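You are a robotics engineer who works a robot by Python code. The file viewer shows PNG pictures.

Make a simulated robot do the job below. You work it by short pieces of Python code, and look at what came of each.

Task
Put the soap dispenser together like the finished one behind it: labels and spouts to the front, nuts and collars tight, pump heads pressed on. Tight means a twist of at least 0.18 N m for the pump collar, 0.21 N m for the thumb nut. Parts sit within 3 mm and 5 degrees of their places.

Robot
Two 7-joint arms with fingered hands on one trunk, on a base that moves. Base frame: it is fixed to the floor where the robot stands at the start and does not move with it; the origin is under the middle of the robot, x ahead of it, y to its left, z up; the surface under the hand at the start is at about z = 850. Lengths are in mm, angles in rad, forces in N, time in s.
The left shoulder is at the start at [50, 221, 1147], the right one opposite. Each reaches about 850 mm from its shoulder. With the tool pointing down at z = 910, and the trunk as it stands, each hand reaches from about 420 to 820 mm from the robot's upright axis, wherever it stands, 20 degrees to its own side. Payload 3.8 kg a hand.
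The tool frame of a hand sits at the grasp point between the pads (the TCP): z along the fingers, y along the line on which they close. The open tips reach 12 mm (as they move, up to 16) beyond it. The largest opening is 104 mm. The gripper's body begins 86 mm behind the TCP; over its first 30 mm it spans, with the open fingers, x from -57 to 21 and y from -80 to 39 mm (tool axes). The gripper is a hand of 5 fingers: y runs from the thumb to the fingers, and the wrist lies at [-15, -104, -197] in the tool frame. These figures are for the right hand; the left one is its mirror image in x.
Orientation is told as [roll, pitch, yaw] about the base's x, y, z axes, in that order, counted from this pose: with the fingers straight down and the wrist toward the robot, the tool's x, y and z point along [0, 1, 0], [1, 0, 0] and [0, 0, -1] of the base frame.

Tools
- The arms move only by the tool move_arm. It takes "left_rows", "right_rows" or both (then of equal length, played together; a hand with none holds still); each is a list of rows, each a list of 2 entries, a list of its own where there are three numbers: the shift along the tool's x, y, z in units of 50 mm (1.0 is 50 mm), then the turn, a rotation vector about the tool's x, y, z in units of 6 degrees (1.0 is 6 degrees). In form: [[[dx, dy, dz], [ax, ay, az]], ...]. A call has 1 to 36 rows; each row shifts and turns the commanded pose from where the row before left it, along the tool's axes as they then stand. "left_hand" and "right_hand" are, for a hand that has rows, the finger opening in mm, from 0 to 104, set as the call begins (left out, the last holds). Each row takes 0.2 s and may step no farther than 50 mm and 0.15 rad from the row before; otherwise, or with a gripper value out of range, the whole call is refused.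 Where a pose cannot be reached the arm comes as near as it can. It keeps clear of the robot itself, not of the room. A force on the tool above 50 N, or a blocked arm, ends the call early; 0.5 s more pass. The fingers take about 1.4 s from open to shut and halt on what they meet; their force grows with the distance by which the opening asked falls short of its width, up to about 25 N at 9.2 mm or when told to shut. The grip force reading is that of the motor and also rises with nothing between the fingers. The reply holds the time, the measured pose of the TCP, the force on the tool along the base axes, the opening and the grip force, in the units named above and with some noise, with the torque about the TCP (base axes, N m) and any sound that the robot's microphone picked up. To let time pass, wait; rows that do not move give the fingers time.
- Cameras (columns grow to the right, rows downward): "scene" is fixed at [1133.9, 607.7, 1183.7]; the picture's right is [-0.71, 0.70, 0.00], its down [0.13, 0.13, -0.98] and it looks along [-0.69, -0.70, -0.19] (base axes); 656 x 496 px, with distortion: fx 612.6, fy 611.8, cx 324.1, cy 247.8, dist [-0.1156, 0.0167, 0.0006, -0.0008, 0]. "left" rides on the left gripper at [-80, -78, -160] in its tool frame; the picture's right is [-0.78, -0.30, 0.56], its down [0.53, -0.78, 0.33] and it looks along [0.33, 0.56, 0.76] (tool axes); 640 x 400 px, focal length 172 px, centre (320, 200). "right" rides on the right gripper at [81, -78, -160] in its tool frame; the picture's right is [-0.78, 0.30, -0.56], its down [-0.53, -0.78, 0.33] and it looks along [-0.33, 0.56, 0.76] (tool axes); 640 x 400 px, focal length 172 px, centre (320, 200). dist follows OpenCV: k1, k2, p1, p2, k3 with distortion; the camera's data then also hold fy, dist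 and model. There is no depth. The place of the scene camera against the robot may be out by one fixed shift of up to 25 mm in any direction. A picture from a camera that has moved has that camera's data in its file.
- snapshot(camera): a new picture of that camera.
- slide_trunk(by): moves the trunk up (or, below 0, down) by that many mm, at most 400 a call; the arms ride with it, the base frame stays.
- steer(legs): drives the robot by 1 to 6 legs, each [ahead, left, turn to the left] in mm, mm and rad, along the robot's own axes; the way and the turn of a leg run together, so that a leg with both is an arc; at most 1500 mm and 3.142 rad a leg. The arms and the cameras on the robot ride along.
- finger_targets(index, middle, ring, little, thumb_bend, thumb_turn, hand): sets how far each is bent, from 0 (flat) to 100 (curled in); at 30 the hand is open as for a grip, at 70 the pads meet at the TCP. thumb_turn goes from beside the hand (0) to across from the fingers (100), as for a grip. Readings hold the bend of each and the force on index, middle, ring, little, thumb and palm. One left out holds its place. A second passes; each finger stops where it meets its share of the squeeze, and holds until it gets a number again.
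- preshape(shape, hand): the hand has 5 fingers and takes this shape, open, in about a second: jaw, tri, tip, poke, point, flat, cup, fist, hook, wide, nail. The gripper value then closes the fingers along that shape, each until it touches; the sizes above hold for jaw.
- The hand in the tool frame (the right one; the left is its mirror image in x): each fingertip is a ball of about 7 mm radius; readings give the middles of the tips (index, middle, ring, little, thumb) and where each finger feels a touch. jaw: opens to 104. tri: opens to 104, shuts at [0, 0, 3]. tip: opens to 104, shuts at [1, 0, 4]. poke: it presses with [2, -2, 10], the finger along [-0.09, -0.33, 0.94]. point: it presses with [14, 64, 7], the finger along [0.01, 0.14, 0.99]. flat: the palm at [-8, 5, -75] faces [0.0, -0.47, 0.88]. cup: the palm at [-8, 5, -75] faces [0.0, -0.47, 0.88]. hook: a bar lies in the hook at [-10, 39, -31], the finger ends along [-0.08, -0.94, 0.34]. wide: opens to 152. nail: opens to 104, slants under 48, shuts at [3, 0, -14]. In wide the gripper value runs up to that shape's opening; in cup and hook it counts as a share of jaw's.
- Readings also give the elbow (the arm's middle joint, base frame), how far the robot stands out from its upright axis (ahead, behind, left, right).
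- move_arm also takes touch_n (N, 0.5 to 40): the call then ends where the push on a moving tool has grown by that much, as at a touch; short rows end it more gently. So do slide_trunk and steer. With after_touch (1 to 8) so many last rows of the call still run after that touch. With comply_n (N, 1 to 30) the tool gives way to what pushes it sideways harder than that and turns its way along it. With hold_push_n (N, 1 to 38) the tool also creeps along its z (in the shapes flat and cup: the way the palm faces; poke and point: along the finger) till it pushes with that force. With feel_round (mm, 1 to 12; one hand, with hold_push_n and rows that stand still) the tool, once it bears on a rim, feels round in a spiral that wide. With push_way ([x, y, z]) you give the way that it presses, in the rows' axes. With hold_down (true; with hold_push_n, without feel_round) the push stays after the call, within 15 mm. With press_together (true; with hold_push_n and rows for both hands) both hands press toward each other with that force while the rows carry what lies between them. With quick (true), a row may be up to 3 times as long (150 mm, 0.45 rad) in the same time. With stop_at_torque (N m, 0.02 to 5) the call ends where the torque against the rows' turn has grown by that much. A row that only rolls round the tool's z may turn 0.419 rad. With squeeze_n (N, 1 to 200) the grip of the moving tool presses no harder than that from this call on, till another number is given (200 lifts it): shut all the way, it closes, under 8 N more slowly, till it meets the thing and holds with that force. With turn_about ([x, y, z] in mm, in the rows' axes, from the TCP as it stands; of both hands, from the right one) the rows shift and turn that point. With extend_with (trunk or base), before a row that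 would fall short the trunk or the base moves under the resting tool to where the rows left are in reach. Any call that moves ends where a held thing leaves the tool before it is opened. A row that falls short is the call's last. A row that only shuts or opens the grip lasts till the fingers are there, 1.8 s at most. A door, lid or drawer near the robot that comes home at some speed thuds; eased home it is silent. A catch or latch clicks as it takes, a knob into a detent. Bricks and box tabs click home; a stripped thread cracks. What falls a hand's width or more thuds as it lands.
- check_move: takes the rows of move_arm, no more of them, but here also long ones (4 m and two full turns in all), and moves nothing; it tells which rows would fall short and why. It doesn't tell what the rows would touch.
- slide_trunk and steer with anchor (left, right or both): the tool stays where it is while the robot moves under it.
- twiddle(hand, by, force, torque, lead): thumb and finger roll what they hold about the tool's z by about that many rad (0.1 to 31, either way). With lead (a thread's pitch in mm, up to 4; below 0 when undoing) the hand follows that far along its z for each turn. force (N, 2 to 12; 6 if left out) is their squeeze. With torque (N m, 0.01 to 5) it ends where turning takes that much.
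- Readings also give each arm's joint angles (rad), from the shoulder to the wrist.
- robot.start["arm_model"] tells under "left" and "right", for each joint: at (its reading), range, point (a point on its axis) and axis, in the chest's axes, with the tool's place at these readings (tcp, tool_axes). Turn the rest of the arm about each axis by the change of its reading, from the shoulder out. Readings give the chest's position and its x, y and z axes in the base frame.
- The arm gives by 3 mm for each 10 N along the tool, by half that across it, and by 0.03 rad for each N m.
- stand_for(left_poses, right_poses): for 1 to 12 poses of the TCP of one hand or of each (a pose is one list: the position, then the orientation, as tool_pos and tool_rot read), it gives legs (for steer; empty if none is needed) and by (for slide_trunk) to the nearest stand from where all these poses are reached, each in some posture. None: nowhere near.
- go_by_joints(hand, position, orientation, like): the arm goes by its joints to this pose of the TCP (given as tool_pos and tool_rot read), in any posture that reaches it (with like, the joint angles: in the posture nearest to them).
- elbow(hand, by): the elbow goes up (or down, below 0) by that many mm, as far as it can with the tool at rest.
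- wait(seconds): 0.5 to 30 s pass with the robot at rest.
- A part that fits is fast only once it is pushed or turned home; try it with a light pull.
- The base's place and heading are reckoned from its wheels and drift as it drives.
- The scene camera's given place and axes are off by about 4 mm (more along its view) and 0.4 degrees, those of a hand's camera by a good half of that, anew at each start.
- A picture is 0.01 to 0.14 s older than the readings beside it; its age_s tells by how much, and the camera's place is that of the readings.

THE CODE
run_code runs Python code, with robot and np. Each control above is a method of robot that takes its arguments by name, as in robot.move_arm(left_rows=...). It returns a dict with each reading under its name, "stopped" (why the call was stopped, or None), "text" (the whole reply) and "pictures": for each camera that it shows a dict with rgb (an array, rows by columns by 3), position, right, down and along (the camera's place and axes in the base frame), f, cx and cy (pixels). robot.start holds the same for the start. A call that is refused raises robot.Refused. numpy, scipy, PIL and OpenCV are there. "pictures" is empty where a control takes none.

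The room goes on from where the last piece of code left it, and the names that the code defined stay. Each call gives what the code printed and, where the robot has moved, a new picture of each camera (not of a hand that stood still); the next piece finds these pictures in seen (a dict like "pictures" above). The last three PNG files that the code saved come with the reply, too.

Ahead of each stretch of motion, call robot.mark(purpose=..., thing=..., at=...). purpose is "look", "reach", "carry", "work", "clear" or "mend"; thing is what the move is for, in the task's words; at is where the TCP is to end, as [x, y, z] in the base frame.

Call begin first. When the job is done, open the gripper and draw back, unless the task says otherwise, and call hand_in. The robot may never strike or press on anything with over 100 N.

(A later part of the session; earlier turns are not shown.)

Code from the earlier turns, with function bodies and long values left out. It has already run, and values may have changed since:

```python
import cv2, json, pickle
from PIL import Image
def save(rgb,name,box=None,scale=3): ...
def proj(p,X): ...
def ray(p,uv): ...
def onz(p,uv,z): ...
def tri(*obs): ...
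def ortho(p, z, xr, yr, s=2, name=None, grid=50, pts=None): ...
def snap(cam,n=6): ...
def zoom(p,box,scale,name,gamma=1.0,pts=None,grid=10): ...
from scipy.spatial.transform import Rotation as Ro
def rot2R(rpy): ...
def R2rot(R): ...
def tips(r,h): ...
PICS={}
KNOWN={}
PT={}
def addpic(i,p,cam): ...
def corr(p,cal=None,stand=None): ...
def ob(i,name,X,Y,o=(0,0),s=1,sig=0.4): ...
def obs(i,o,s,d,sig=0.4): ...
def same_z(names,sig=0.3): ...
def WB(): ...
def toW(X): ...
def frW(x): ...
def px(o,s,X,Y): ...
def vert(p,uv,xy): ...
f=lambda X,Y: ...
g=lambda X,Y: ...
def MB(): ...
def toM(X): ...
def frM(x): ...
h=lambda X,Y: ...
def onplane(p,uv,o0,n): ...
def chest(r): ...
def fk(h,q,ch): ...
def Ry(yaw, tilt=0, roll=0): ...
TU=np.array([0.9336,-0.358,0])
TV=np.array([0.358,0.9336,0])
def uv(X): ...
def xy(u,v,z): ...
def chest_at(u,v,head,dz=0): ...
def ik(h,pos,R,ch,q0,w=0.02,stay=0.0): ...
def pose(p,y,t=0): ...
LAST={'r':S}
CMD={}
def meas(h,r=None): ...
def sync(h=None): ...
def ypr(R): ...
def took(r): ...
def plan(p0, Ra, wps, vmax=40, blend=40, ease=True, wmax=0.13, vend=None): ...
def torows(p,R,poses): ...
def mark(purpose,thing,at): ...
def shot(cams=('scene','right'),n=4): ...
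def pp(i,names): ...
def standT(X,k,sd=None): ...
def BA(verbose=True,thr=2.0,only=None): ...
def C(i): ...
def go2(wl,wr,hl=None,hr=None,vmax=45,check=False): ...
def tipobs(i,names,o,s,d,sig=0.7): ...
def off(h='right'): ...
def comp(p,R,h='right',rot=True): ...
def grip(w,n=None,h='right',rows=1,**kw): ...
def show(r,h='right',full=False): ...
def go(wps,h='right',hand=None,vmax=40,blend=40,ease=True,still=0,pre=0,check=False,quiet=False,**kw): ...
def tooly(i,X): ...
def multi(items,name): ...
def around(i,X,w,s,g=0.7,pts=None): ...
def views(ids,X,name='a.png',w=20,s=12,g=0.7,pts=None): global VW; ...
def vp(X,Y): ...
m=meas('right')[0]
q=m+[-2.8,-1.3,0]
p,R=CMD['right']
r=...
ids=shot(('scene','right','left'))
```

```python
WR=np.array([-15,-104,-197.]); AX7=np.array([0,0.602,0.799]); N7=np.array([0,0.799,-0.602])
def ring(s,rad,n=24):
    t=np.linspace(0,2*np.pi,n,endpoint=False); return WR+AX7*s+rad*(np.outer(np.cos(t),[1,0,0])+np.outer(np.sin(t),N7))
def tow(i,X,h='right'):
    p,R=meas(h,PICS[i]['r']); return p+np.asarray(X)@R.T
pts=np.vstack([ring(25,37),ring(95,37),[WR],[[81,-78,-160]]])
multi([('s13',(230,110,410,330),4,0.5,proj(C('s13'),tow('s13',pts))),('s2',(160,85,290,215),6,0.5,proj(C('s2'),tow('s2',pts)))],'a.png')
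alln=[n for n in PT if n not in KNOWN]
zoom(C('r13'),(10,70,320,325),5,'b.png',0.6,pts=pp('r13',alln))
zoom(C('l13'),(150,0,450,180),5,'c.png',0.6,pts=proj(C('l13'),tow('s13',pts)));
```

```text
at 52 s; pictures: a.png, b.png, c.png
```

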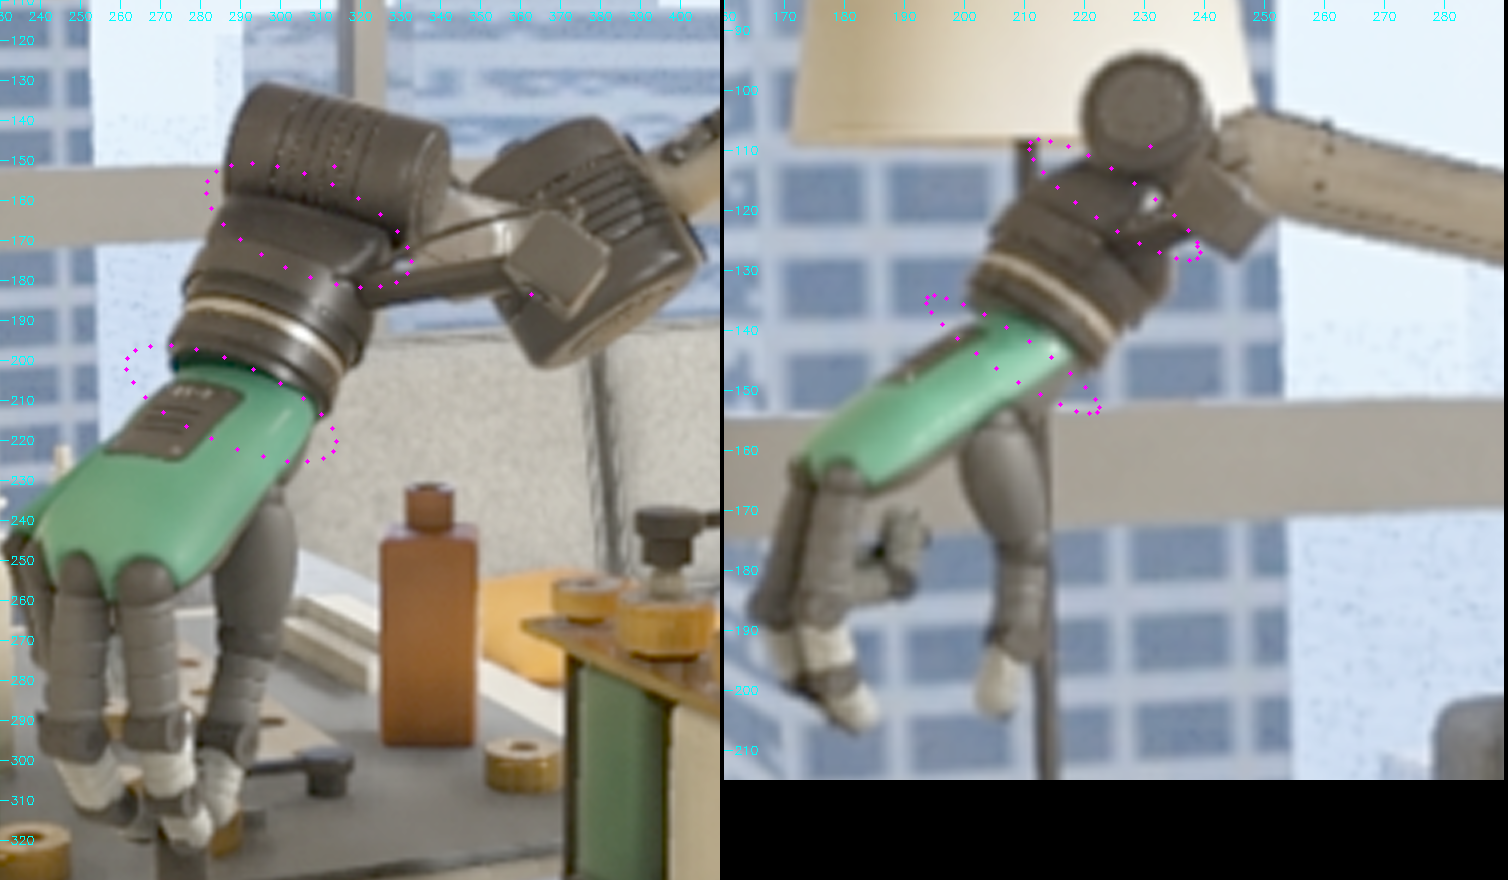

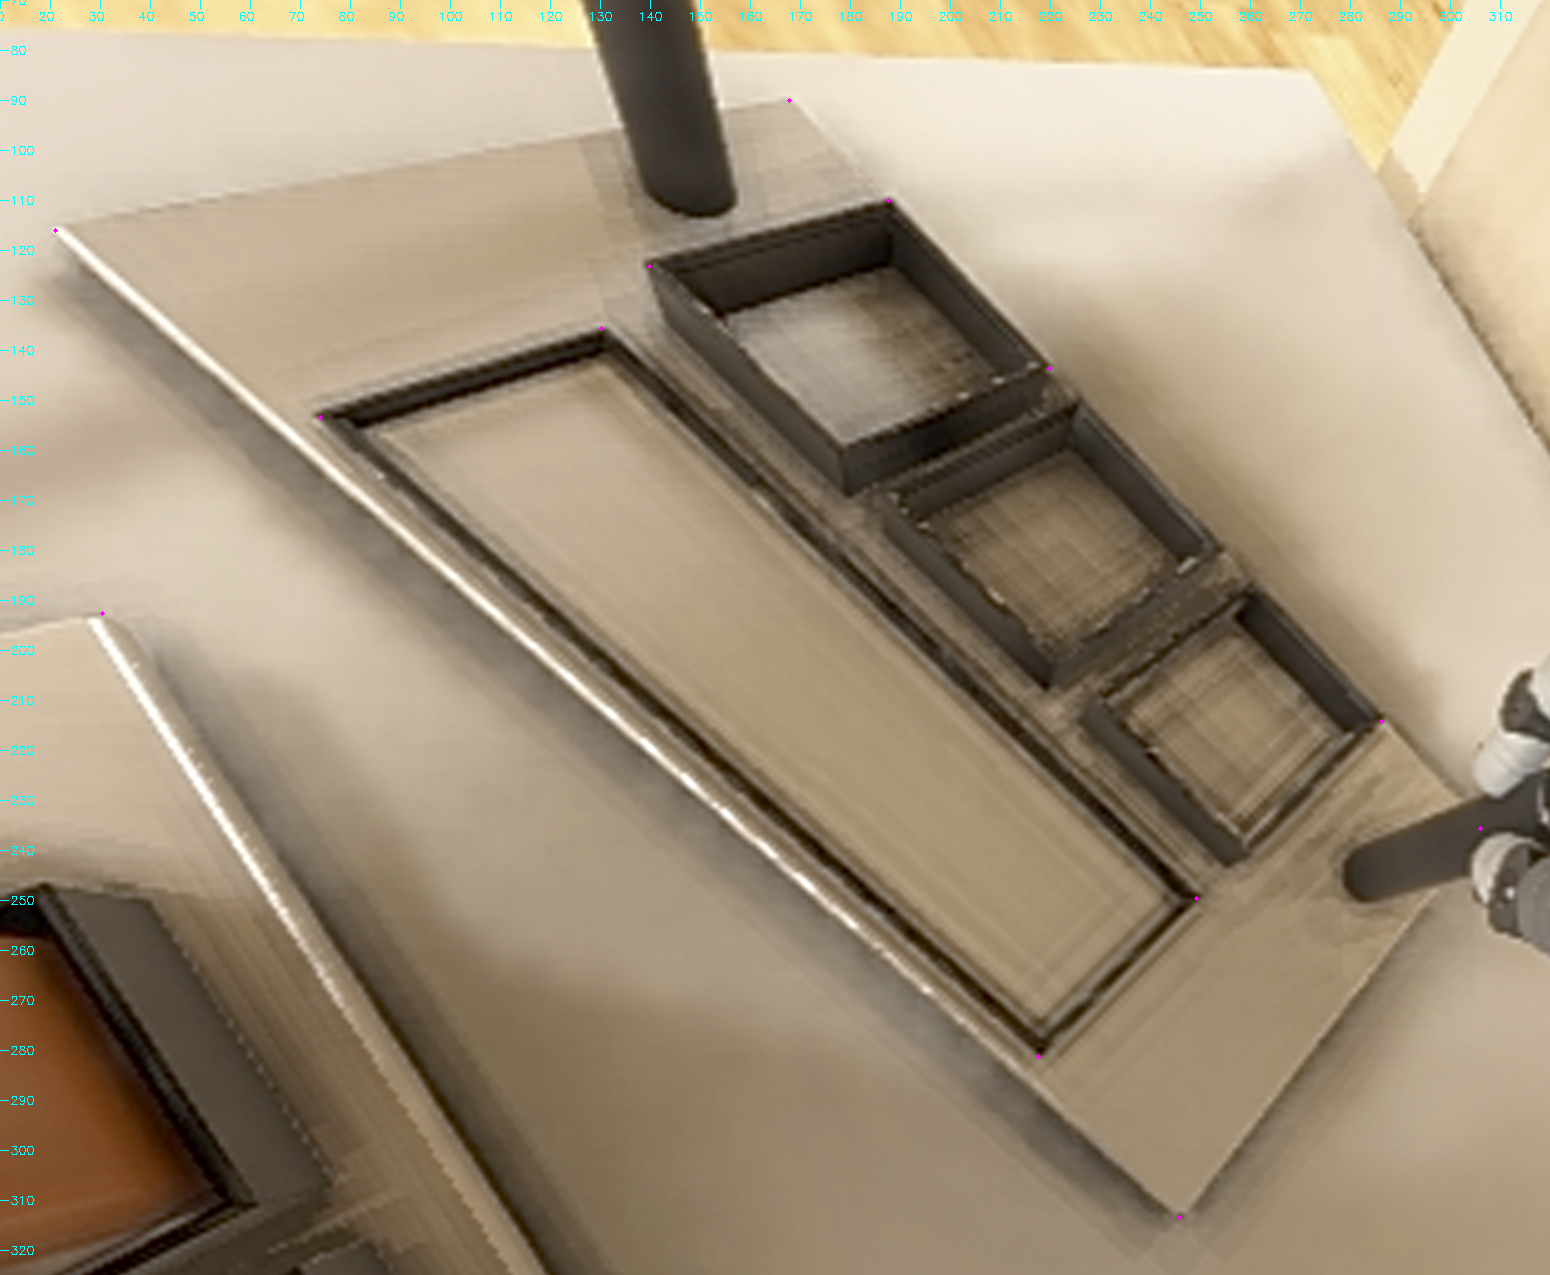

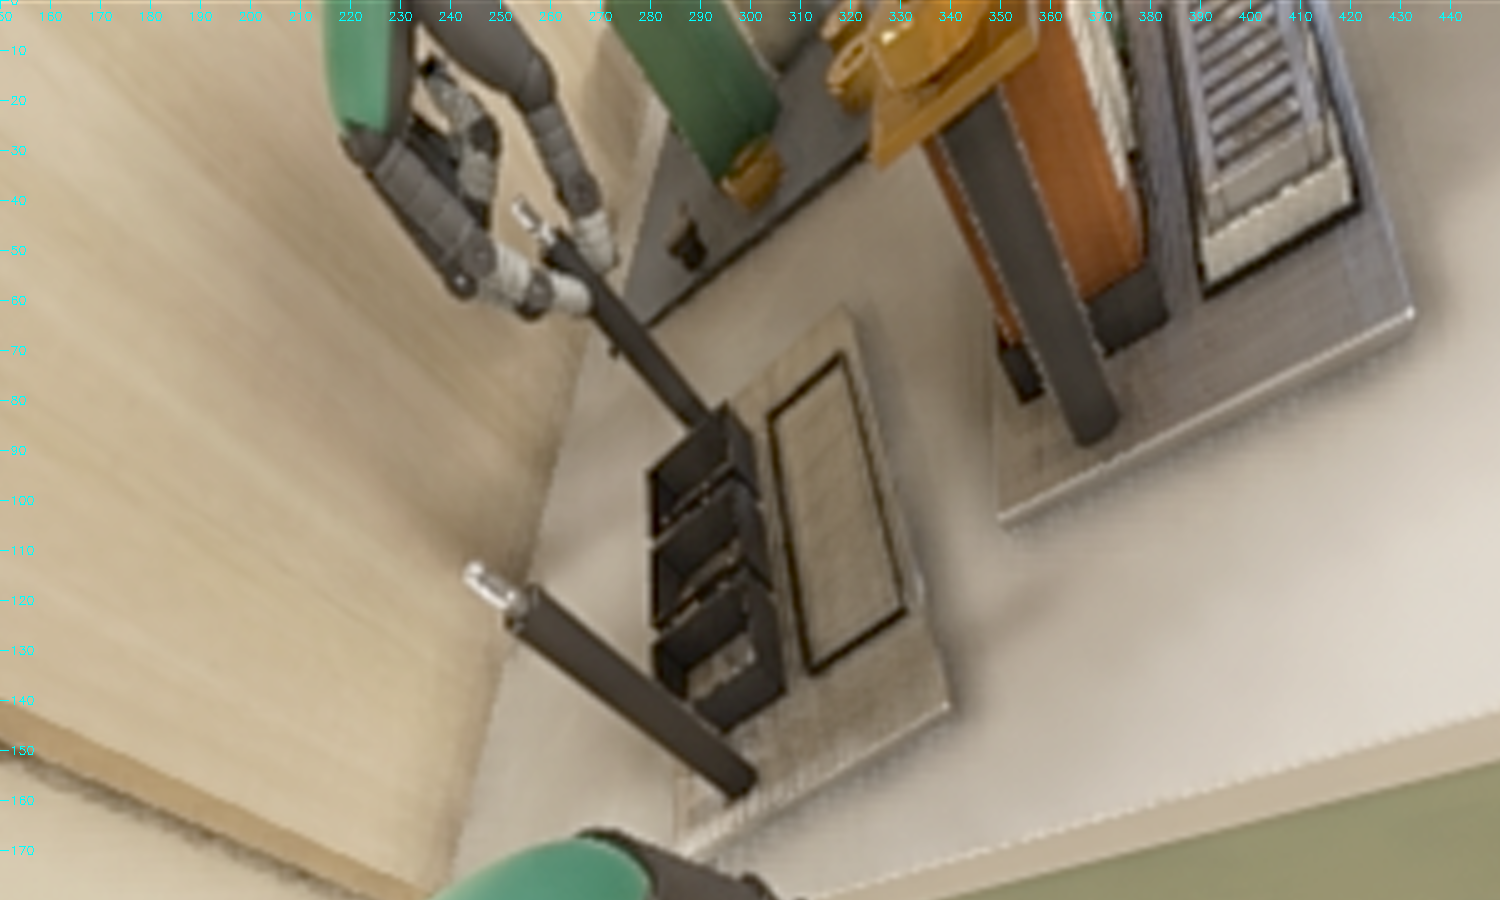

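```python
obs('r13',(10,70),5,dict(bFL=(53,229),bBL=(792,98),bFR=(1181,1217),frFL=(319,418),frBL=(604,327),frBR=(1198,901),frFR=(1040,1055),s3FL=(646,262),s3BL=(891,200),s3BR=(1049,368),s1BR=(1383,721),mBL=(98,615)))
res=BA()
def orthoF(p,o,Rm,z,ar,br,s=5,name=None,grid=10,g=0.6,lines=None):
    # frame o,Rm (columns a,b,up); picture up=+a, right=-b ; z relative to o
    aa=np.arange(ar[1],ar[0],-1/s); bb=np.arange(br[1],br[0],-1/s); B,A_=np.meshgrid(bb,aa)
    X=o+np.stack([A_,B,np.full_like(B,z)],-1)@Rm.T; u=proj(p,X).astype(np.float32)
    rgb=((np.asarray(p['rgb'])/255.)**g*255).astype(np.uint8)
    im=np.ascontiguousarray(cv2.remap(rgb,u[...,0],u[...,1],cv2.INTER_CUBIC))
    P=lambda a,b:(int(round((br[1]-b)*s)),int(round((ar[1]-a)*s)))
    for a in np.arange(np.ceil(ar[0]/grid)*grid,ar[1],grid):
        y=P(a,0)[1]; cv2.line(im,(0,y),(10,y),(0,255,255),1); cv2.line(im,(im.shape[1]-10,y),(im.shape[1],y),(0,255,255),1); cv2.putText(im,str(int(a)),(11,y+4),0,0.4,(0,255,255),1)
    for b in np.arange(np.ceil(br[0]/grid)*grid,br[1],grid):
        x=P(0,b)[0]; cv2.line(im,(x,0),(x,10),(0,255,255),1); cv2.putText(im,str(int(b)),(x-10,22),0,0.4,(0,255,255),1)
    for L in (lines or []):
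        for q0,q1 in zip(L[:-1],L[1:]):
            q0=np.array(q0,float);q1=np.array(q1,float); n=max(2,int(np.linalg.norm(q1-q0)*s/8))
            for t in np.linspace(0,1,n): cv2.circle(im,P(*(q0+(q1-q0)*t)),1,(255,0,255),-1)
    if name: Image.fromarray(im).save(name)
    return im
def rect(a,b,ha,hb): return [(a-ha,b-hb),(a+ha,b-hb),(a+ha,b+hb),(a-ha,b+hb),(a-ha,b-hb)]
def circ(a,b,r): return [(a+r*np.cos(t),b+r*np.sin(t)) for t in np.linspace(0,2*np.pi,25)]
for n in ['bFL','bFR','frFL','frFR','frBL','frBR','s3FL','s3BL','s3BR','s1BR','post1','post2']: print(n,PT[n].round(1),toW(PT[n]).round(1))
o,Rw=WB(); print(o,np.degrees(np.arctan2(Rw[1,0],Rw[0,0])))
orthoF(C('r13'),o,Rw,5.3,(-100,-25),(-110,110),7,'a.png',g=0.5)
orthoF(C('r13'),o,Rw,22.8,(-40,40),(-110,110),7,'b.png',g=0.45);
```

```text
scene [ -4.8   5.6 -15.9] [-0.31 -0.17  0.28]
left [ 0.6  0.3 -1.3] [-0.   -0.07 -0.01]
right [ 1.1 -0.1  5.1] [ 0.01 -0.18  0.15]
stand 0 [0.6 5.9] 0.01
r0 rms 0.24 []; l0 rms 0.26 []; s0 rms 0.26 []; r1 rms 0.23 []; l1 rms 0.33 []; r2 rms 0.19 []; l2 rms 0.3 []; r13 rms 0.13 []; 
bFL [614.3 312.5 858.6] [-89.8 144.2  -0.2]
bFR [578.8  25.9 858.6] [ -89.9 -144.7   -0.2]
frFL [613.1 261.3 863.5] [-84.8  93.2   4.7]
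frFR [590.2  76.2 863.6] [-84.8 -93.3   4.8]
frBL [659.5 256.8 863.6] [-38.1  94.3   4.8]
frBR [636.2  70.  863.7] [-38.4 -93.9   4.9]
s3FL [670.8 254.2 881.6] [-26.6  93.2  22.8]
s3BL [724.4 247.5 881.6] [27.4 93.  22.8]
s3BR [717.5 192.4 881.6] [27.3 37.5 22.8]
s1BR [701.1  62.1 881.5] [ 27.  -93.8  22.7]
post1 [670.6  34.5 981.2] [   0.1 -124.9  122.4]
post2 [701.  282.5 981.2] [ -0.1 124.9 122.4]
[685.8  158.47 858.8 ] -7.029791931855928
at 52 s; pictures: a.png, b.png
```

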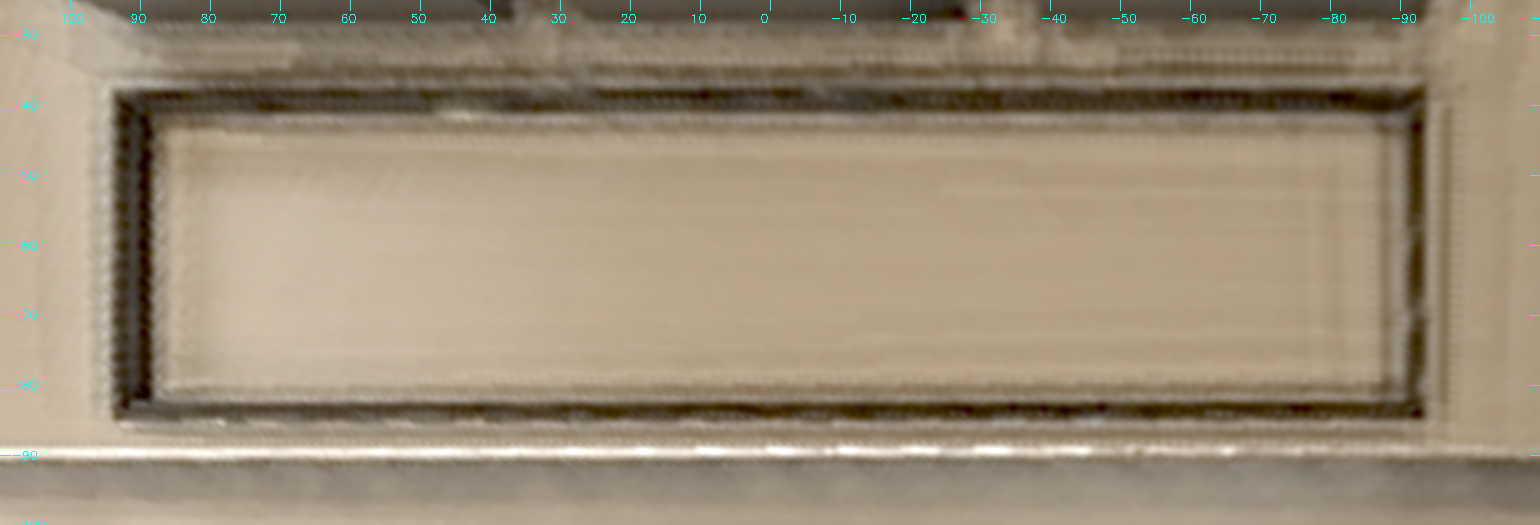

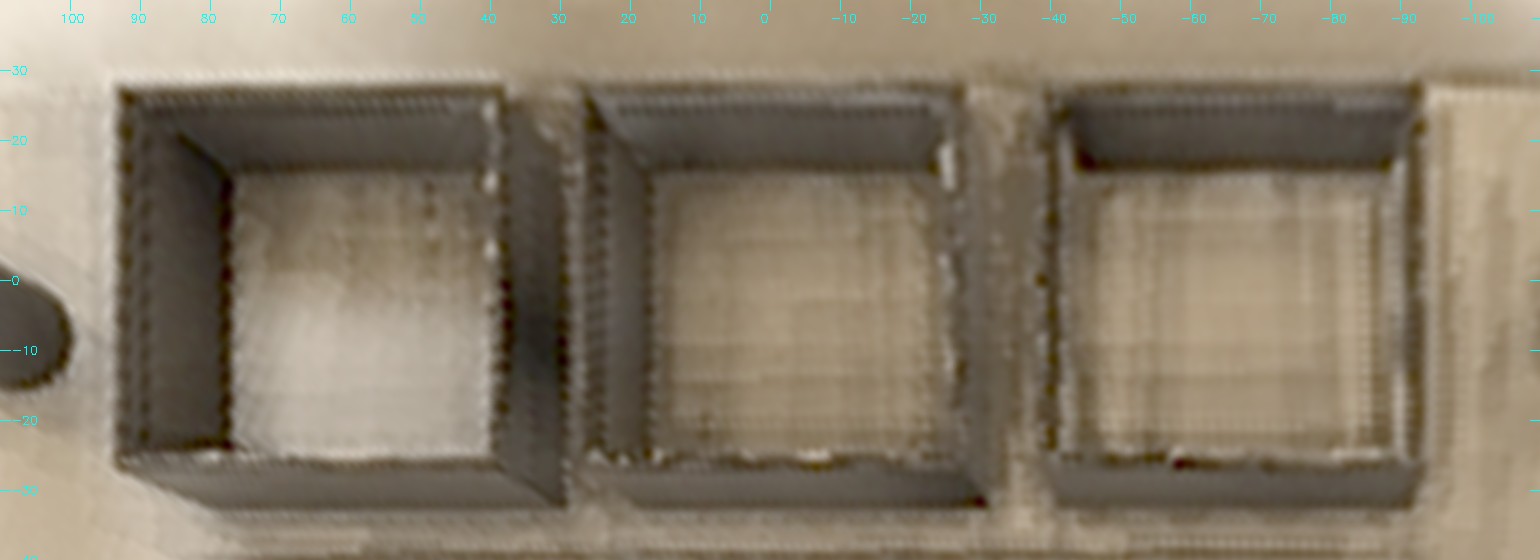

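```python
mark('clear','spacer sleeve',[671,35,1030])
r=grip(30)
R=Ry(-21.3,3); tgt=xy(326,-265,925)
mark('reach','drip tray',xy(326,-265,875))
p=CMD['right'][0]
wp=[([p[0],p[1],1040],Ry(10)),(np.r_[tgt[:2],1040],R),(tgt,R)]
go(wp,check=True)
r=go(wp,vmax=45,blend=[40,60],hand=24); show(r,'right',True)
ids=shot(('scene','right'))
orthoF(C(ids[1]),np.array([0,0,0.]),np.array([TU,TV,[0,0,1]]).T,876,(300,400),(-360,-140),7,'a.png',g=0.8)
zoom(C(ids[0]),(270,200,370,300),10,'b.png',0.7,pts=proj(C(ids[0]),tips(LAST['r'],'right')));
```

```text
t=53.5 right pos [670.6  35.5 950. ] yaw/tilt/roll [ 9.91 -0.06 -0.06] F [-0.4, 0.0, 0.2] T [0.02, -0.01, -0.01] open 31.1 grip 0.0 ff [0.0, 0.0, 0.0, 0.0, 0.1, 0.1] elbow [280.3, -148.6, 1098.3] stopped=None
    {'right_mean force': [-0.14, 0.41, 0.81]}
    tips [[8.8, 22.7, 4.0], [-9.0, 21.6, 2.9], [-24.4, -7.7, -55.7], [-35.7, -8.2, -62.0], [0.1, -22.2, 3.4]] q [0.892, 0.62, -0.789, 1.461, 0.714, -1.164, 0.4] chest [40.2, 227.4, 1255.0]
22 every row is in reach
t=58.6 right pos [ 209.6 -365.8  922.8] yaw/tilt/roll [-21.31   2.92   0.11] F [-0.9, 0.3, -0.5] T [0.05, 0.01, 0.0] open 22.7 grip 0.1 ff [0.0, 0.1, 0.0, 0.1, 0.0, 0.0] elbow [-109.5, -207.9, 1320.2] stopped=None
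    cmd-meas [-0.1  1.7  2.2] [-0.08  0.11  0.02] rows 20
t=58.6 right pos [ 209.6 -365.8  922.8] yaw/tilt/roll [-21.31   2.92   0.11] F [-0.9, 0.3, -0.5] T [0.05, 0.01, 0.0] open 22.7 grip 0.1 ff [0.0, 0.1, 0.0, 0.1, 0.0, 0.0] elbow [-109.5, -207.9, 1320.2] stopped=None
    tips [[8.3, 19.3, 4.0], [-9.6, 19.0, 4.0], [-24.4, -7.7, -55.7], [-36.6, -8.3, -61.6], [-0.7, -19.9, 3.1]] q [1.222, 2.416, -1.881, 2.033, 1.719, -0.337, -0.169] chest [39.0, 228.1, 1254.4]
pics ['s14', 'r14']
at 59 s; pictures: scene, right, a.png, b.png
```

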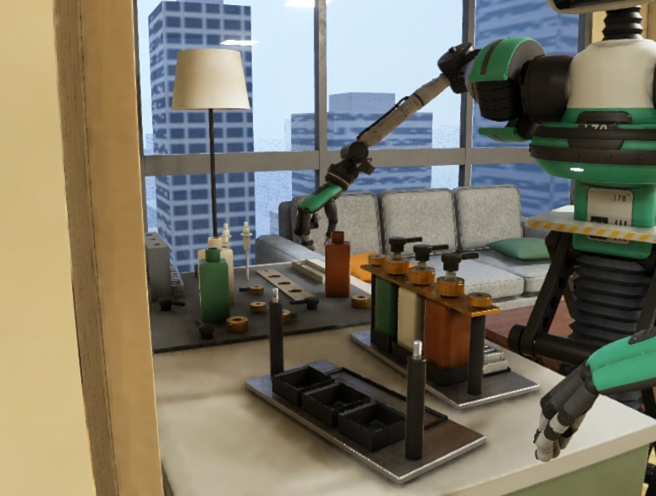

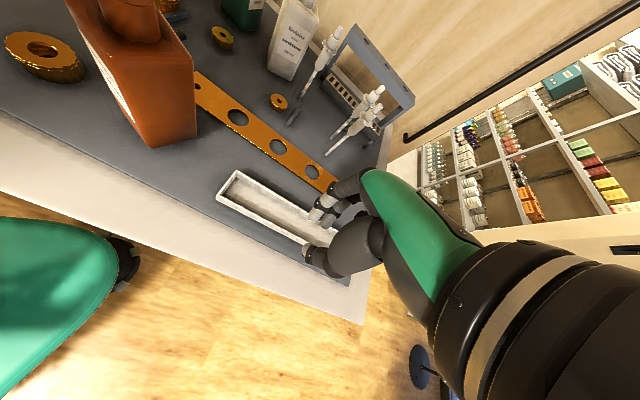

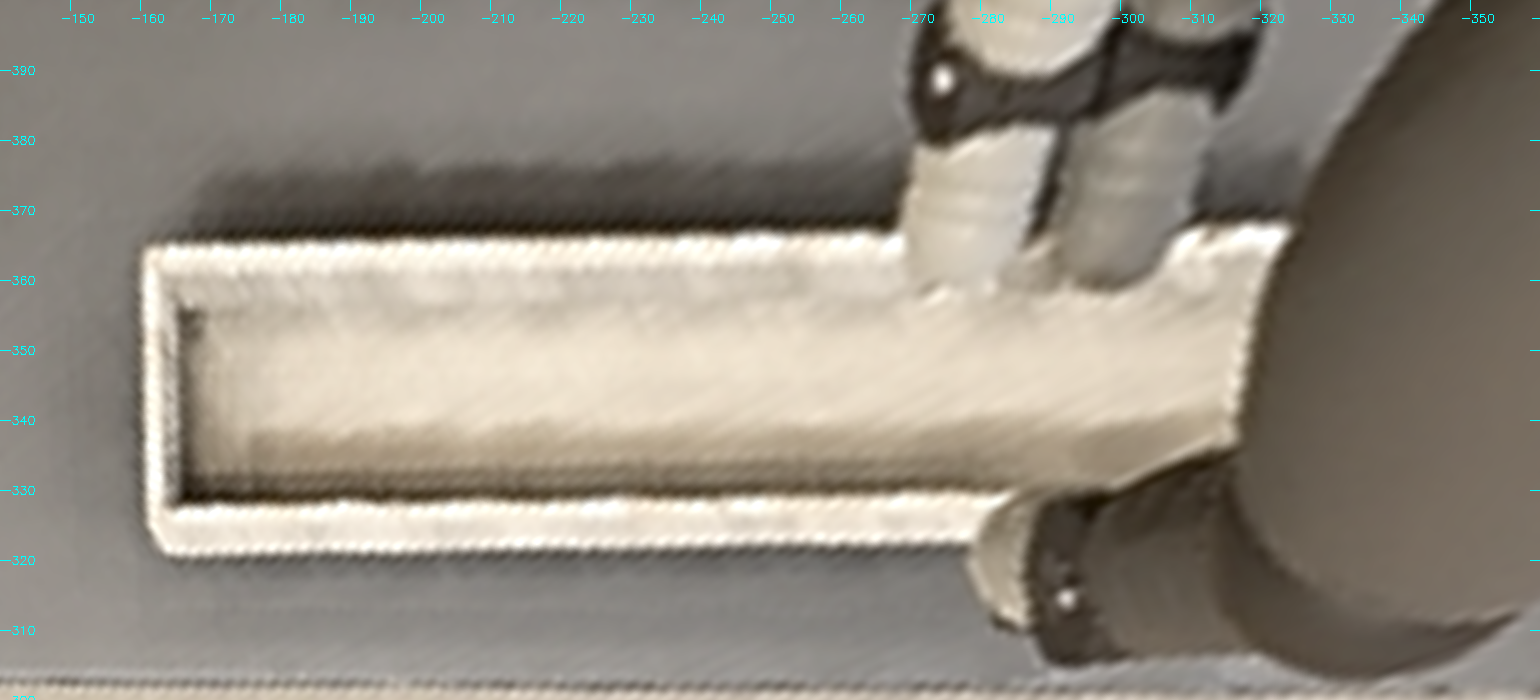

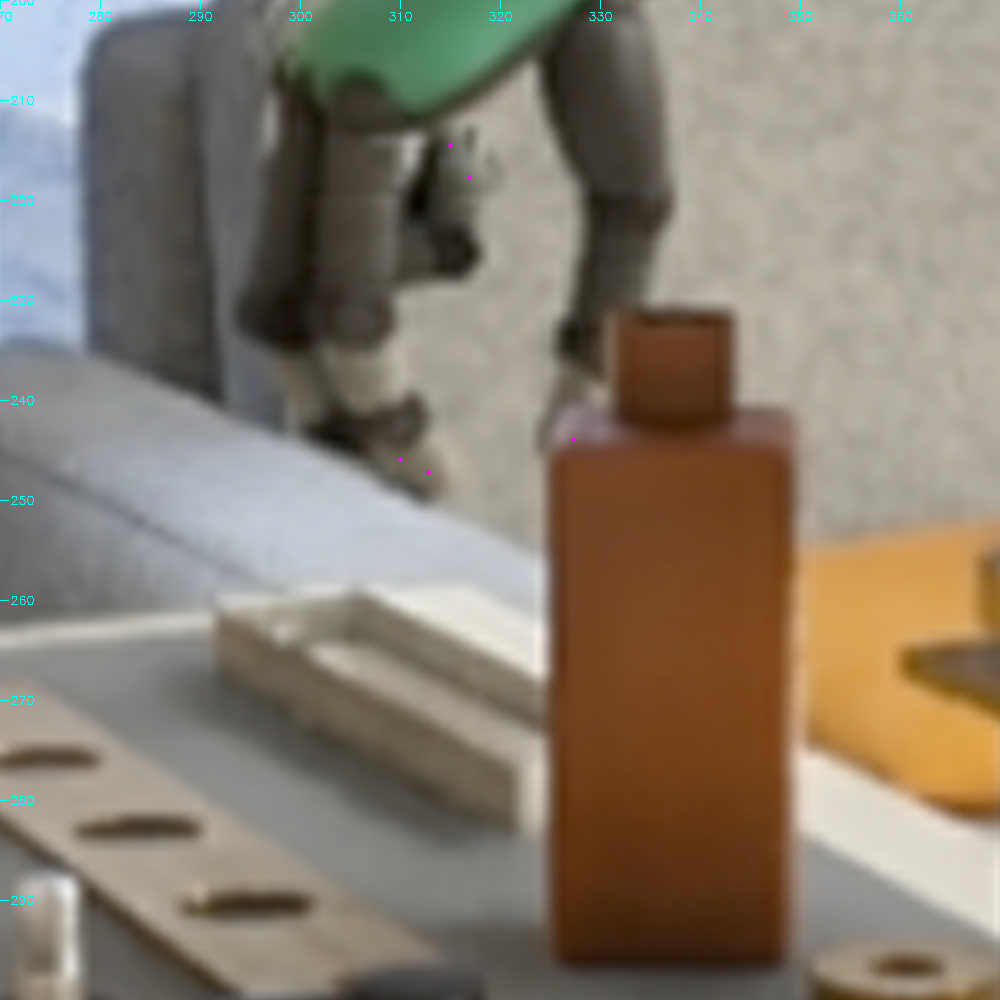

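```python
R=Ry(-19.9,3); tgt=xy(328.5,-263,875.0)+R@[0,0.3,0]
r=go([(tgt+[-0.3,1.0,0.5],R)],vmax=15,touch_n=4)
print(uv(meas('right')[0]),uv(tips(r,'right')[0]),uv(tips(r,'right')[1]),uv(tips(r,'right')[4]))
ids=shot(('right',))
orthoF(C(ids[0]),np.array([0,0,0.]),np.array([TU,TV,[0,0,1]]).T,876,(300,400),(-360,-140),7,'a.png',g=0.8);
```

```text
t=61.1 right pos [ 212.5 -362.   876. ] yaw/tilt/roll [-20.28   2.86   0.06] F [-1.2, -0.1, 0.5] T [-0.04, 0.03, -0.01] open 22.6 grip 0.1 ff [0.0, 0.5, 0.0, 0.0, 0.0, 0.0] elbow [-89.1, -228.2, 1308.5] stopped=None
    cmd-meas [ 0.  -0.2 -0.5] [-0.01  0.15  0.39] rows 6
[ 327.99 -261.89  876.  ] [ 346.96 -253.35  871.05] [ 346.09 -270.76  871.49] [ 307.97 -262.83  873.9 ]
pics ['r15']
at 61 s; pictures: scene, right, a.png
```

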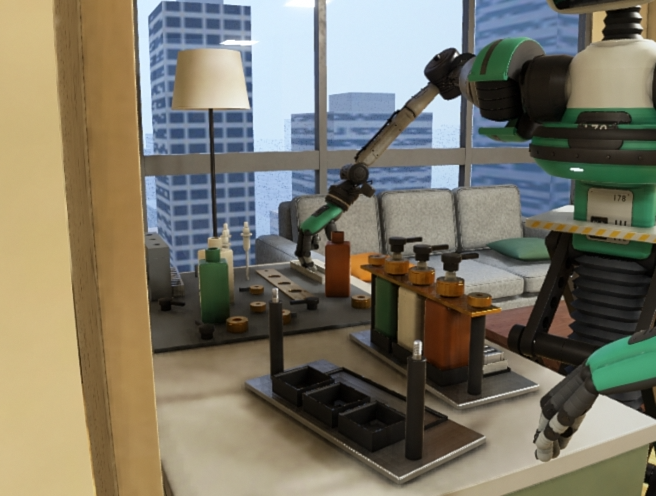

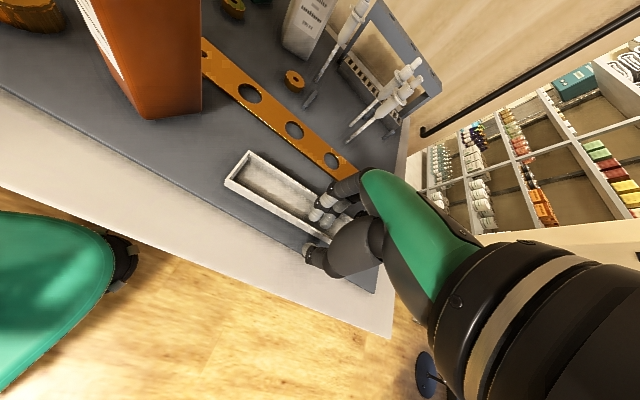

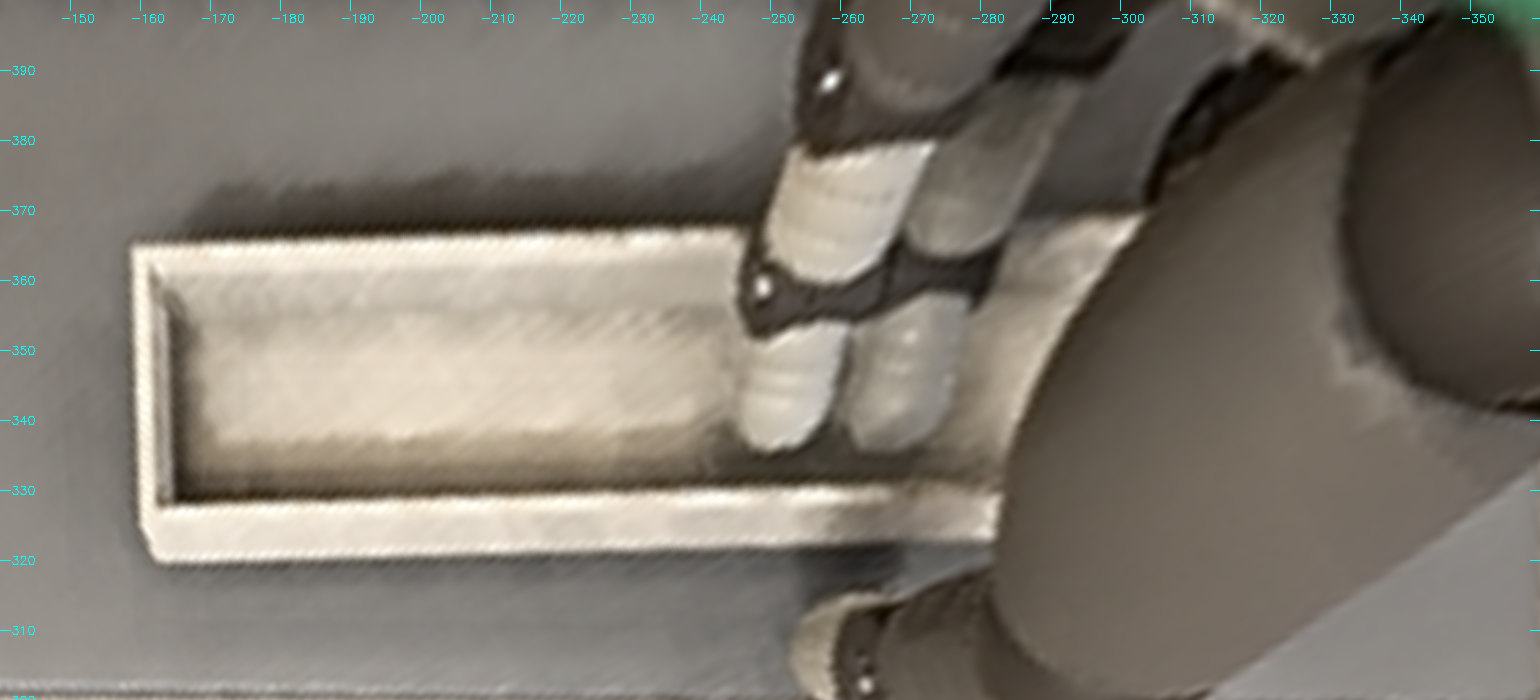

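```python
p,R=CMD['right']
r=go([(p+[0.5,0,-1.5],R)],hand=0,squeeze_n=15,ease=False,still=6); show(r,'right',True)
ids=shot(('right',))
orthoF(C(ids[0]),np.array([0,0,0.]),np.array([TU,TV,[0,0,1]]).T,876,(300,400),(-360,-140),7,'a.png',g=0.8);
```

```text
t=63.2 right pos [ 214.2 -363.4  872.8] yaw/tilt/roll [-19.65   2.98   0.11] F [0.7, 0.4, -0.1] T [-0.01, -0.01, 0.04] open 0.2 grip 14.9 ff [6.2, 8.2, 0.1, 0.1, 14.4, 0.0] elbow [-86.7, -232.4, 1303.9] stopped=None
    {'right_mean force': [-0.03, -0.06, 1.17]}
    cmd-meas [-1.2  1.2  1.2] [-0.1   0.06 -0.24] rows 7
t=63.2 right pos [ 214.2 -363.4  872.8] yaw/tilt/roll [-19.65   2.98   0.11] F [0.7, 0.4, -0.1] T [-0.01, -0.01, 0.04] open 0.2 grip 14.9 ff [6.2, 8.2, 0.1, 0.1, 14.4, 0.0] elbow [-86.7, -232.4, 1303.9] stopped=None
    {'right_mean force': [-0.03, -0.06, 1.17], 'right_touch': [[8.8, 2.4, 4.5], [-9.1, 2.2, 3.6], None, None, [-0.7, -0.8, 2.7]]}
    tips [[8.3, 6.9, 3.4], [-8.5, 5.6, 4.1], [-24.9, -7.3, -59.7], [-36.5, -8.6, -65.8], [0.4, -6.0, 2.4]] q [1.236, 2.293, -2.019, 1.958, 1.663, -0.206, -0.15] chest [39.1, 228.1, 1254.4]
pics ['r16']
at 63 s; pictures: scene, right, a.png
```

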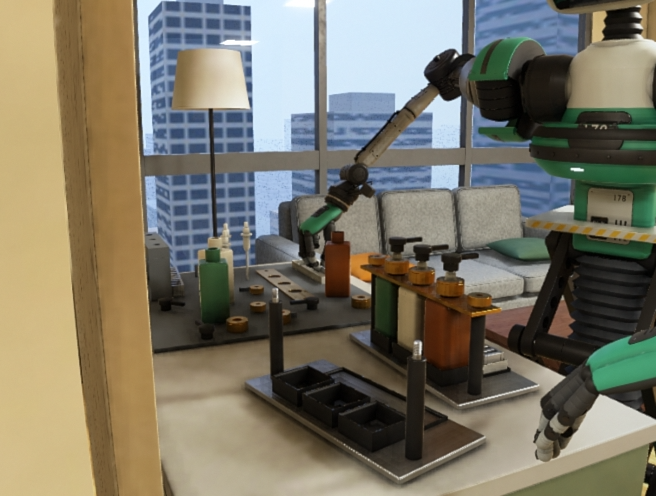

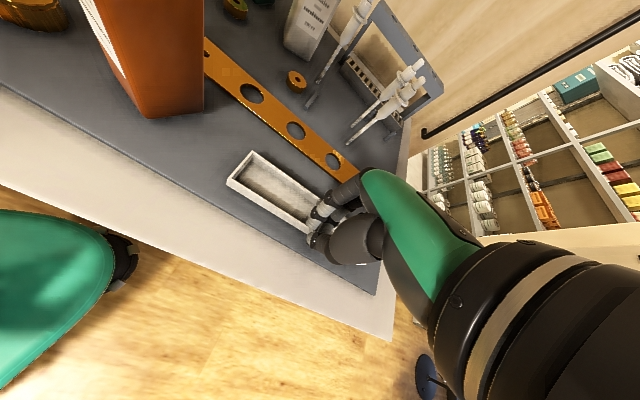

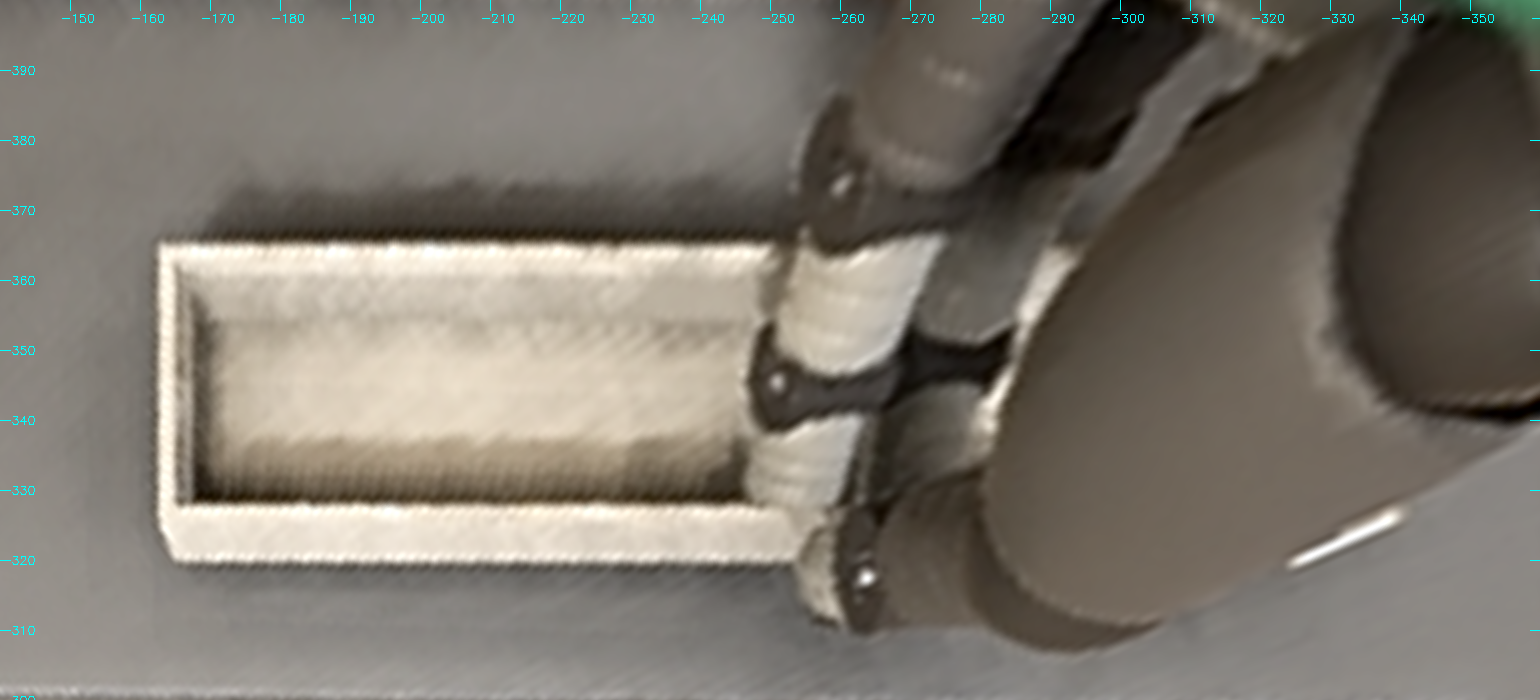

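```python
def obstacles():
    L=[]
    for b in (-66,0,66):
        c=frM([0,b,0]); L+=[('mhead',c[:2],13,1023.5),('mcollar',c[:2],19.5,992)]
        for a in (-20,-35,-48): L.append(('mspout',frM([a,b,0])[:2],5,1021))
    for b in (-125,125): L.append(('mnut',frM([0,b,0])[:2],16,986))
    for b in np.arange(-120,121,15): L.append(('mplate',frM([0,b,0])[:2],24,970))
    for n,rad,z in OB: L.append((n,PT[n][:2],rad,z))
    return L
OB=[('pump1',13,987),('pump2',13,987),('pump3',13,987),('green',32,964),('green',13,986),('cream',32,964),('cream',13,986),('orange',32,964),('orange',13,986),('post1',8,982),('post2',8,982)]
def handpts(thumb=True):
    P=[ring(s,32,20) for s in (20,35,50,65,78)]
    u=Ro.random(60,random_state=0).apply([0,0,1.])
    P+=[WR+[0,0,-8]+40*u,np.array([88,-84,-170])+24*u]
    for t in np.linspace(0,1,5): P.append(np.array([15,-85,-158])*(1-t)+np.array([75,-85,-165])*t+7*u[:20])
    # back of hand, thumb root
    for t in np.linspace(0,1,5):
        for x in (-42,-20,8): P.append(np.array([x,-50,-128])*(1-t)+np.array([x,24,-85])*t+15*u[:20])
    if thumb:
        for t in np.linspace(0,1,5): P.append(np.array([3,-50,-105])*(1-t)+np.array([0,-45,-50])*t+15*u[:20])
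    return np.vstack(P)
HP=handpts()
def clear(p,R,elbow=None,extra=None,skip=()):
    X=p+(HP if extra is None else np.vstack([HP,extra]))@R.T; out={}
    segs=[(X,0)]
    if elbow is not None:
        w=p+R@WR; segs.append((np.array([w+(np.array(elbow)-w)*t for t in np.linspace(0,1,25)]),24)); segs.append((np.array([elbow],float),65))
    for n,c,rad,z in obstacles():
        if n in skip: continue
        for Y,rr in segs:
            dr=np.linalg.norm(Y[:,:2]-c,axis=1)-rad; dz=Y[:,2]-z
            d=np.where((dr>0)|(dz>0),np.hypot(np.maximum(dr,0),np.maximum(dz,0)),np.maximum(dr,dz)).min()-rr
            out[n]=min(out.get(n,1e9),d)
    U=X@TU; V=X@TV
    out['wall']=785-U.max()
    m=(V>-365)&(V<-170); 
    if m.any(): out['rack']=np.hypot(np.maximum(674-U[m],0),np.maximum(X[m,2]-963,0)).min()
    return {k:round(float(v)) for k,v in sorted(out.items(),key=lambda kv:kv[1])[:4]}
YW=-7.03
for tl in (0,3,5): print(tl,clear(frW([-80,-13,14]),Ry(YW-0.5,tl),[300,-120,1070]))
R=Ry(YW+1.3,3); tgt=frW([-80,-11,50])
p,Rc=CMD['right']
wp=[([p[0],p[1],1045],Rc),([590,-60,1055],R),(np.r_[tgt[:2]+[12,0],1045],R),(np.r_[tgt[:2]+[6,0],960],R),(tgt,R)]
poses=go(wp,vmax=40,blend=[60,80,60,20],check=True)
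tray=np.array([[x,y,15] for x in np.linspace(-80,102,12) for y in (0,20,40)])
for q,Q in poses[::2]: print(q.round(0),clear(q,Q,extra=tray))
```

```text
0 {'mhead': 1, 'mcollar': 7, 'mplate': 16, 'mspout': 21}
3 {'mhead': 7, 'mcollar': 13, 'mplate': 21, 'mspout': 28}
5 {'mhead': 11, 'mcollar': 18, 'mplate': 24, 'mspout': 31}
27 right hand would fall short: row 5 (row 5: joint 2 at its end (1 is at the shoulder); short by 14.0 mm and 0.0 rad; another posture of the arm reaches the last pose; with extend_with the robot looks for a place from which the rows are in reach)
[ 213. -362.  889.] {'orange': 59, 'pump3': 115, 'pump2': 161, 'pump1': 190}
[ 213. -362.  959.] {'orange': 59, 'pump3': 118, 'pump2': 163, 'pump1': 190}
[ 226. -352. 1031.] {'orange': 68, 'pump3': 113, 'pump2': 157, 'pump1': 184}
[ 283. -306. 1047.] {'orange': 45, 'pump3': 80, 'pump2': 121, 'pump1': 150}
[ 343. -258. 1048.] {'orange': 52, 'pump3': 77, 'pump2': 102, 'pump1': 108}
[ 403. -210. 1050.] {'pump1': 80, 'orange': 83, 'cream': 99, 'mnut': 115}
[ 463. -162. 1052.] {'cream': 80, 'mnut': 80, 'mplate': 88, 'green': 93}
[ 523. -114. 1053.] {'green': 62, 'mhead': 94, 'mnut': 95, 'mcollar': 98}
[ 575.  -57. 1054.] {'post1': 67, 'green': 98, 'mhead': 110, 'mcollar': 112}
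[ 599.   16. 1052.] {'post1': 57, 'mhead': 107, 'mcollar': 112, 'mplate': 115}
[ 609.   92. 1048.] {'post1': 53, 'mhead': 92, 'mcollar': 98, 'mnut': 98}
[ 615.  156. 1016.] {'post1': 41, 'post2': 43, 'mhead': 59, 'mplate': 77}
[609. 157. 943.] {'mcollar': 31, 'mplate': 34, 'mhead': 36, 'post1': 42}
[605. 157. 909.] {'mhead': 21, 'mplate': 22, 'mcollar': 26, 'post1': 44}
at 63 s; pictures: scene
```

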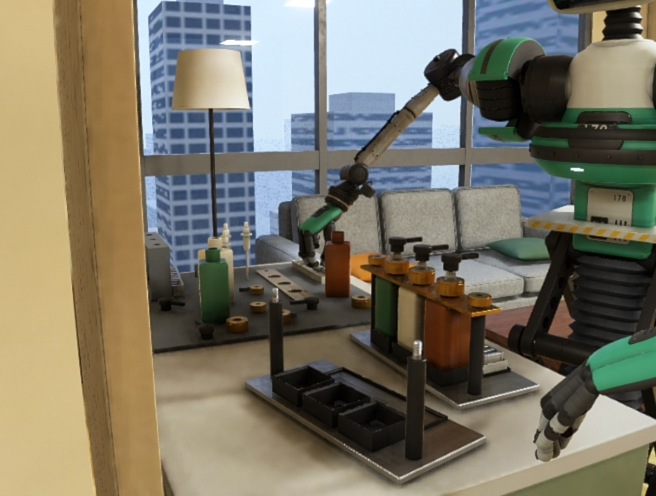

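```python
R=Ry(YW+1.3,4); tgt=frW([-80,-12,48])
wp=[(p+[4,-2,45],Rc),([295,-345,1030],Ry(-12,3)),([590,-60,1055],R),(np.r_[tgt[:2]+[12,0],1045],R),(np.r_[tgt[:2]+[6,0],960],R),(tgt,R)]
poses=go(wp,vmax=40,blend=[25,50,80,60,20],check=True)
for q,Q in poses[:10]: print(q.round(0),clear(q,Q,extra=tray))
```

```text
25 every row is in reach
[ 214. -363.  890.] {'orange': 59, 'pump3': 114, 'pump2': 159, 'pump1': 188}
[ 221. -363.  921.] {'orange': 57, 'pump3': 108, 'pump2': 153, 'pump1': 182}
[ 242. -358.  954.] {'orange': 45, 'pump3': 92, 'pump2': 137, 'pump1': 167}
[ 265. -353.  987.] {'orange': 32, 'pump3': 70, 'pump2': 115, 'pump1': 149}
[ 290. -342. 1015.] {'orange': 37, 'pump3': 47, 'pump2': 92, 'pump1': 129}
[ 319. -321. 1031.] {'orange': 34, 'pump3': 34, 'pump2': 71, 'pump1': 108}
[ 348. -294. 1034.] {'pump3': 41, 'orange': 45, 'pump2': 65, 'pump1': 87}
[ 377. -266. 1037.] {'orange': 63, 'pump1': 67, 'pump3': 69, 'pump2': 78}
[ 405. -238. 1039.] {'pump1': 54, 'orange': 82, 'cream': 84, 'pump3': 99}
[ 434. -211. 1042.] {'pump1': 63, 'cream': 67, 'green': 101, 'orange': 101}
at 63 s; pictures: scene
```

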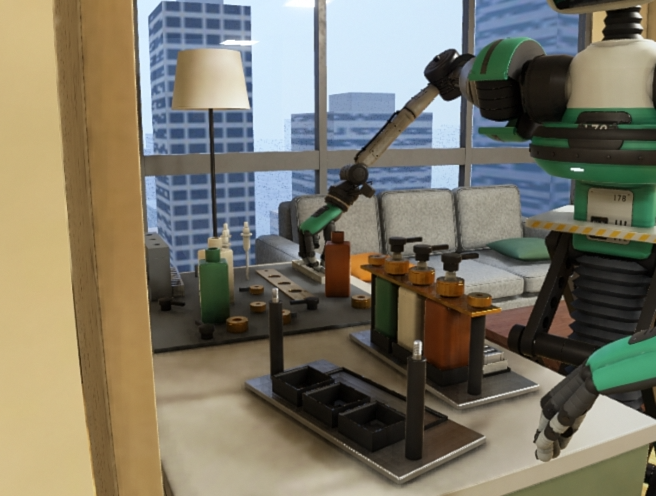

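```python
mark('carry','drip tray',frW([-80,-12,14]))
r=go([(p+[4,-2,42],Rc)],vmax=20); show(r,'right',True)
ids=shot(('scene','right'))
multi([('r16',(200,130,380,280),4,0.8,None),(ids[1],(200,130,380,280),4,0.8,None)],'a.png')
zoom(C(ids[0]),(270,200,370,300),8,'b.png',0.7);
```

```text
t=64.7 right pos [ 216.4 -367.   915.4] yaw/tilt/roll [-19.65   2.98   0.11] F [0.0, -0.9, 0.1] T [0.01, 0.02, 0.02] open 0.2 grip 15.1 ff [6.7, 7.9, 0.0, 0.0, 14.6, 0.0] elbow [-103.4, -214.1, 1316.9] stopped=None
    cmd-meas [0.6 2.8 0.6] [-0.1   0.06 -0.24] rows 5
t=64.7 right pos [ 216.4 -367.   915.4] yaw/tilt/roll [-19.65   2.98   0.11] F [0.0, -0.9, 0.1] T [0.01, 0.02, 0.02] open 0.2 grip 15.1 ff [6.7, 7.9, 0.0, 0.0, 14.6, 0.0] elbow [-103.4, -214.1, 1316.9] stopped=None
    {'right_touch': [[8.2, 2.9, 3.9], [-7.4, 0.5, 2.7], None, None, [0.0, -1.3, 3.4]]}
    tips [[8.3, 6.9, 3.4], [-8.1, 5.9, 4.1], [-25.2, -4.6, -65.0], [-36.0, -5.5, -69.9], [1.5, -5.8, 3.4]] q [1.227, 2.381, -1.895, 2.014, 1.731, -0.328, -0.197] chest [39.2, 227.9, 1254.4]
pics ['s17', 'r17']
at 65 s; pictures: scene, right, a.png, b.png
```

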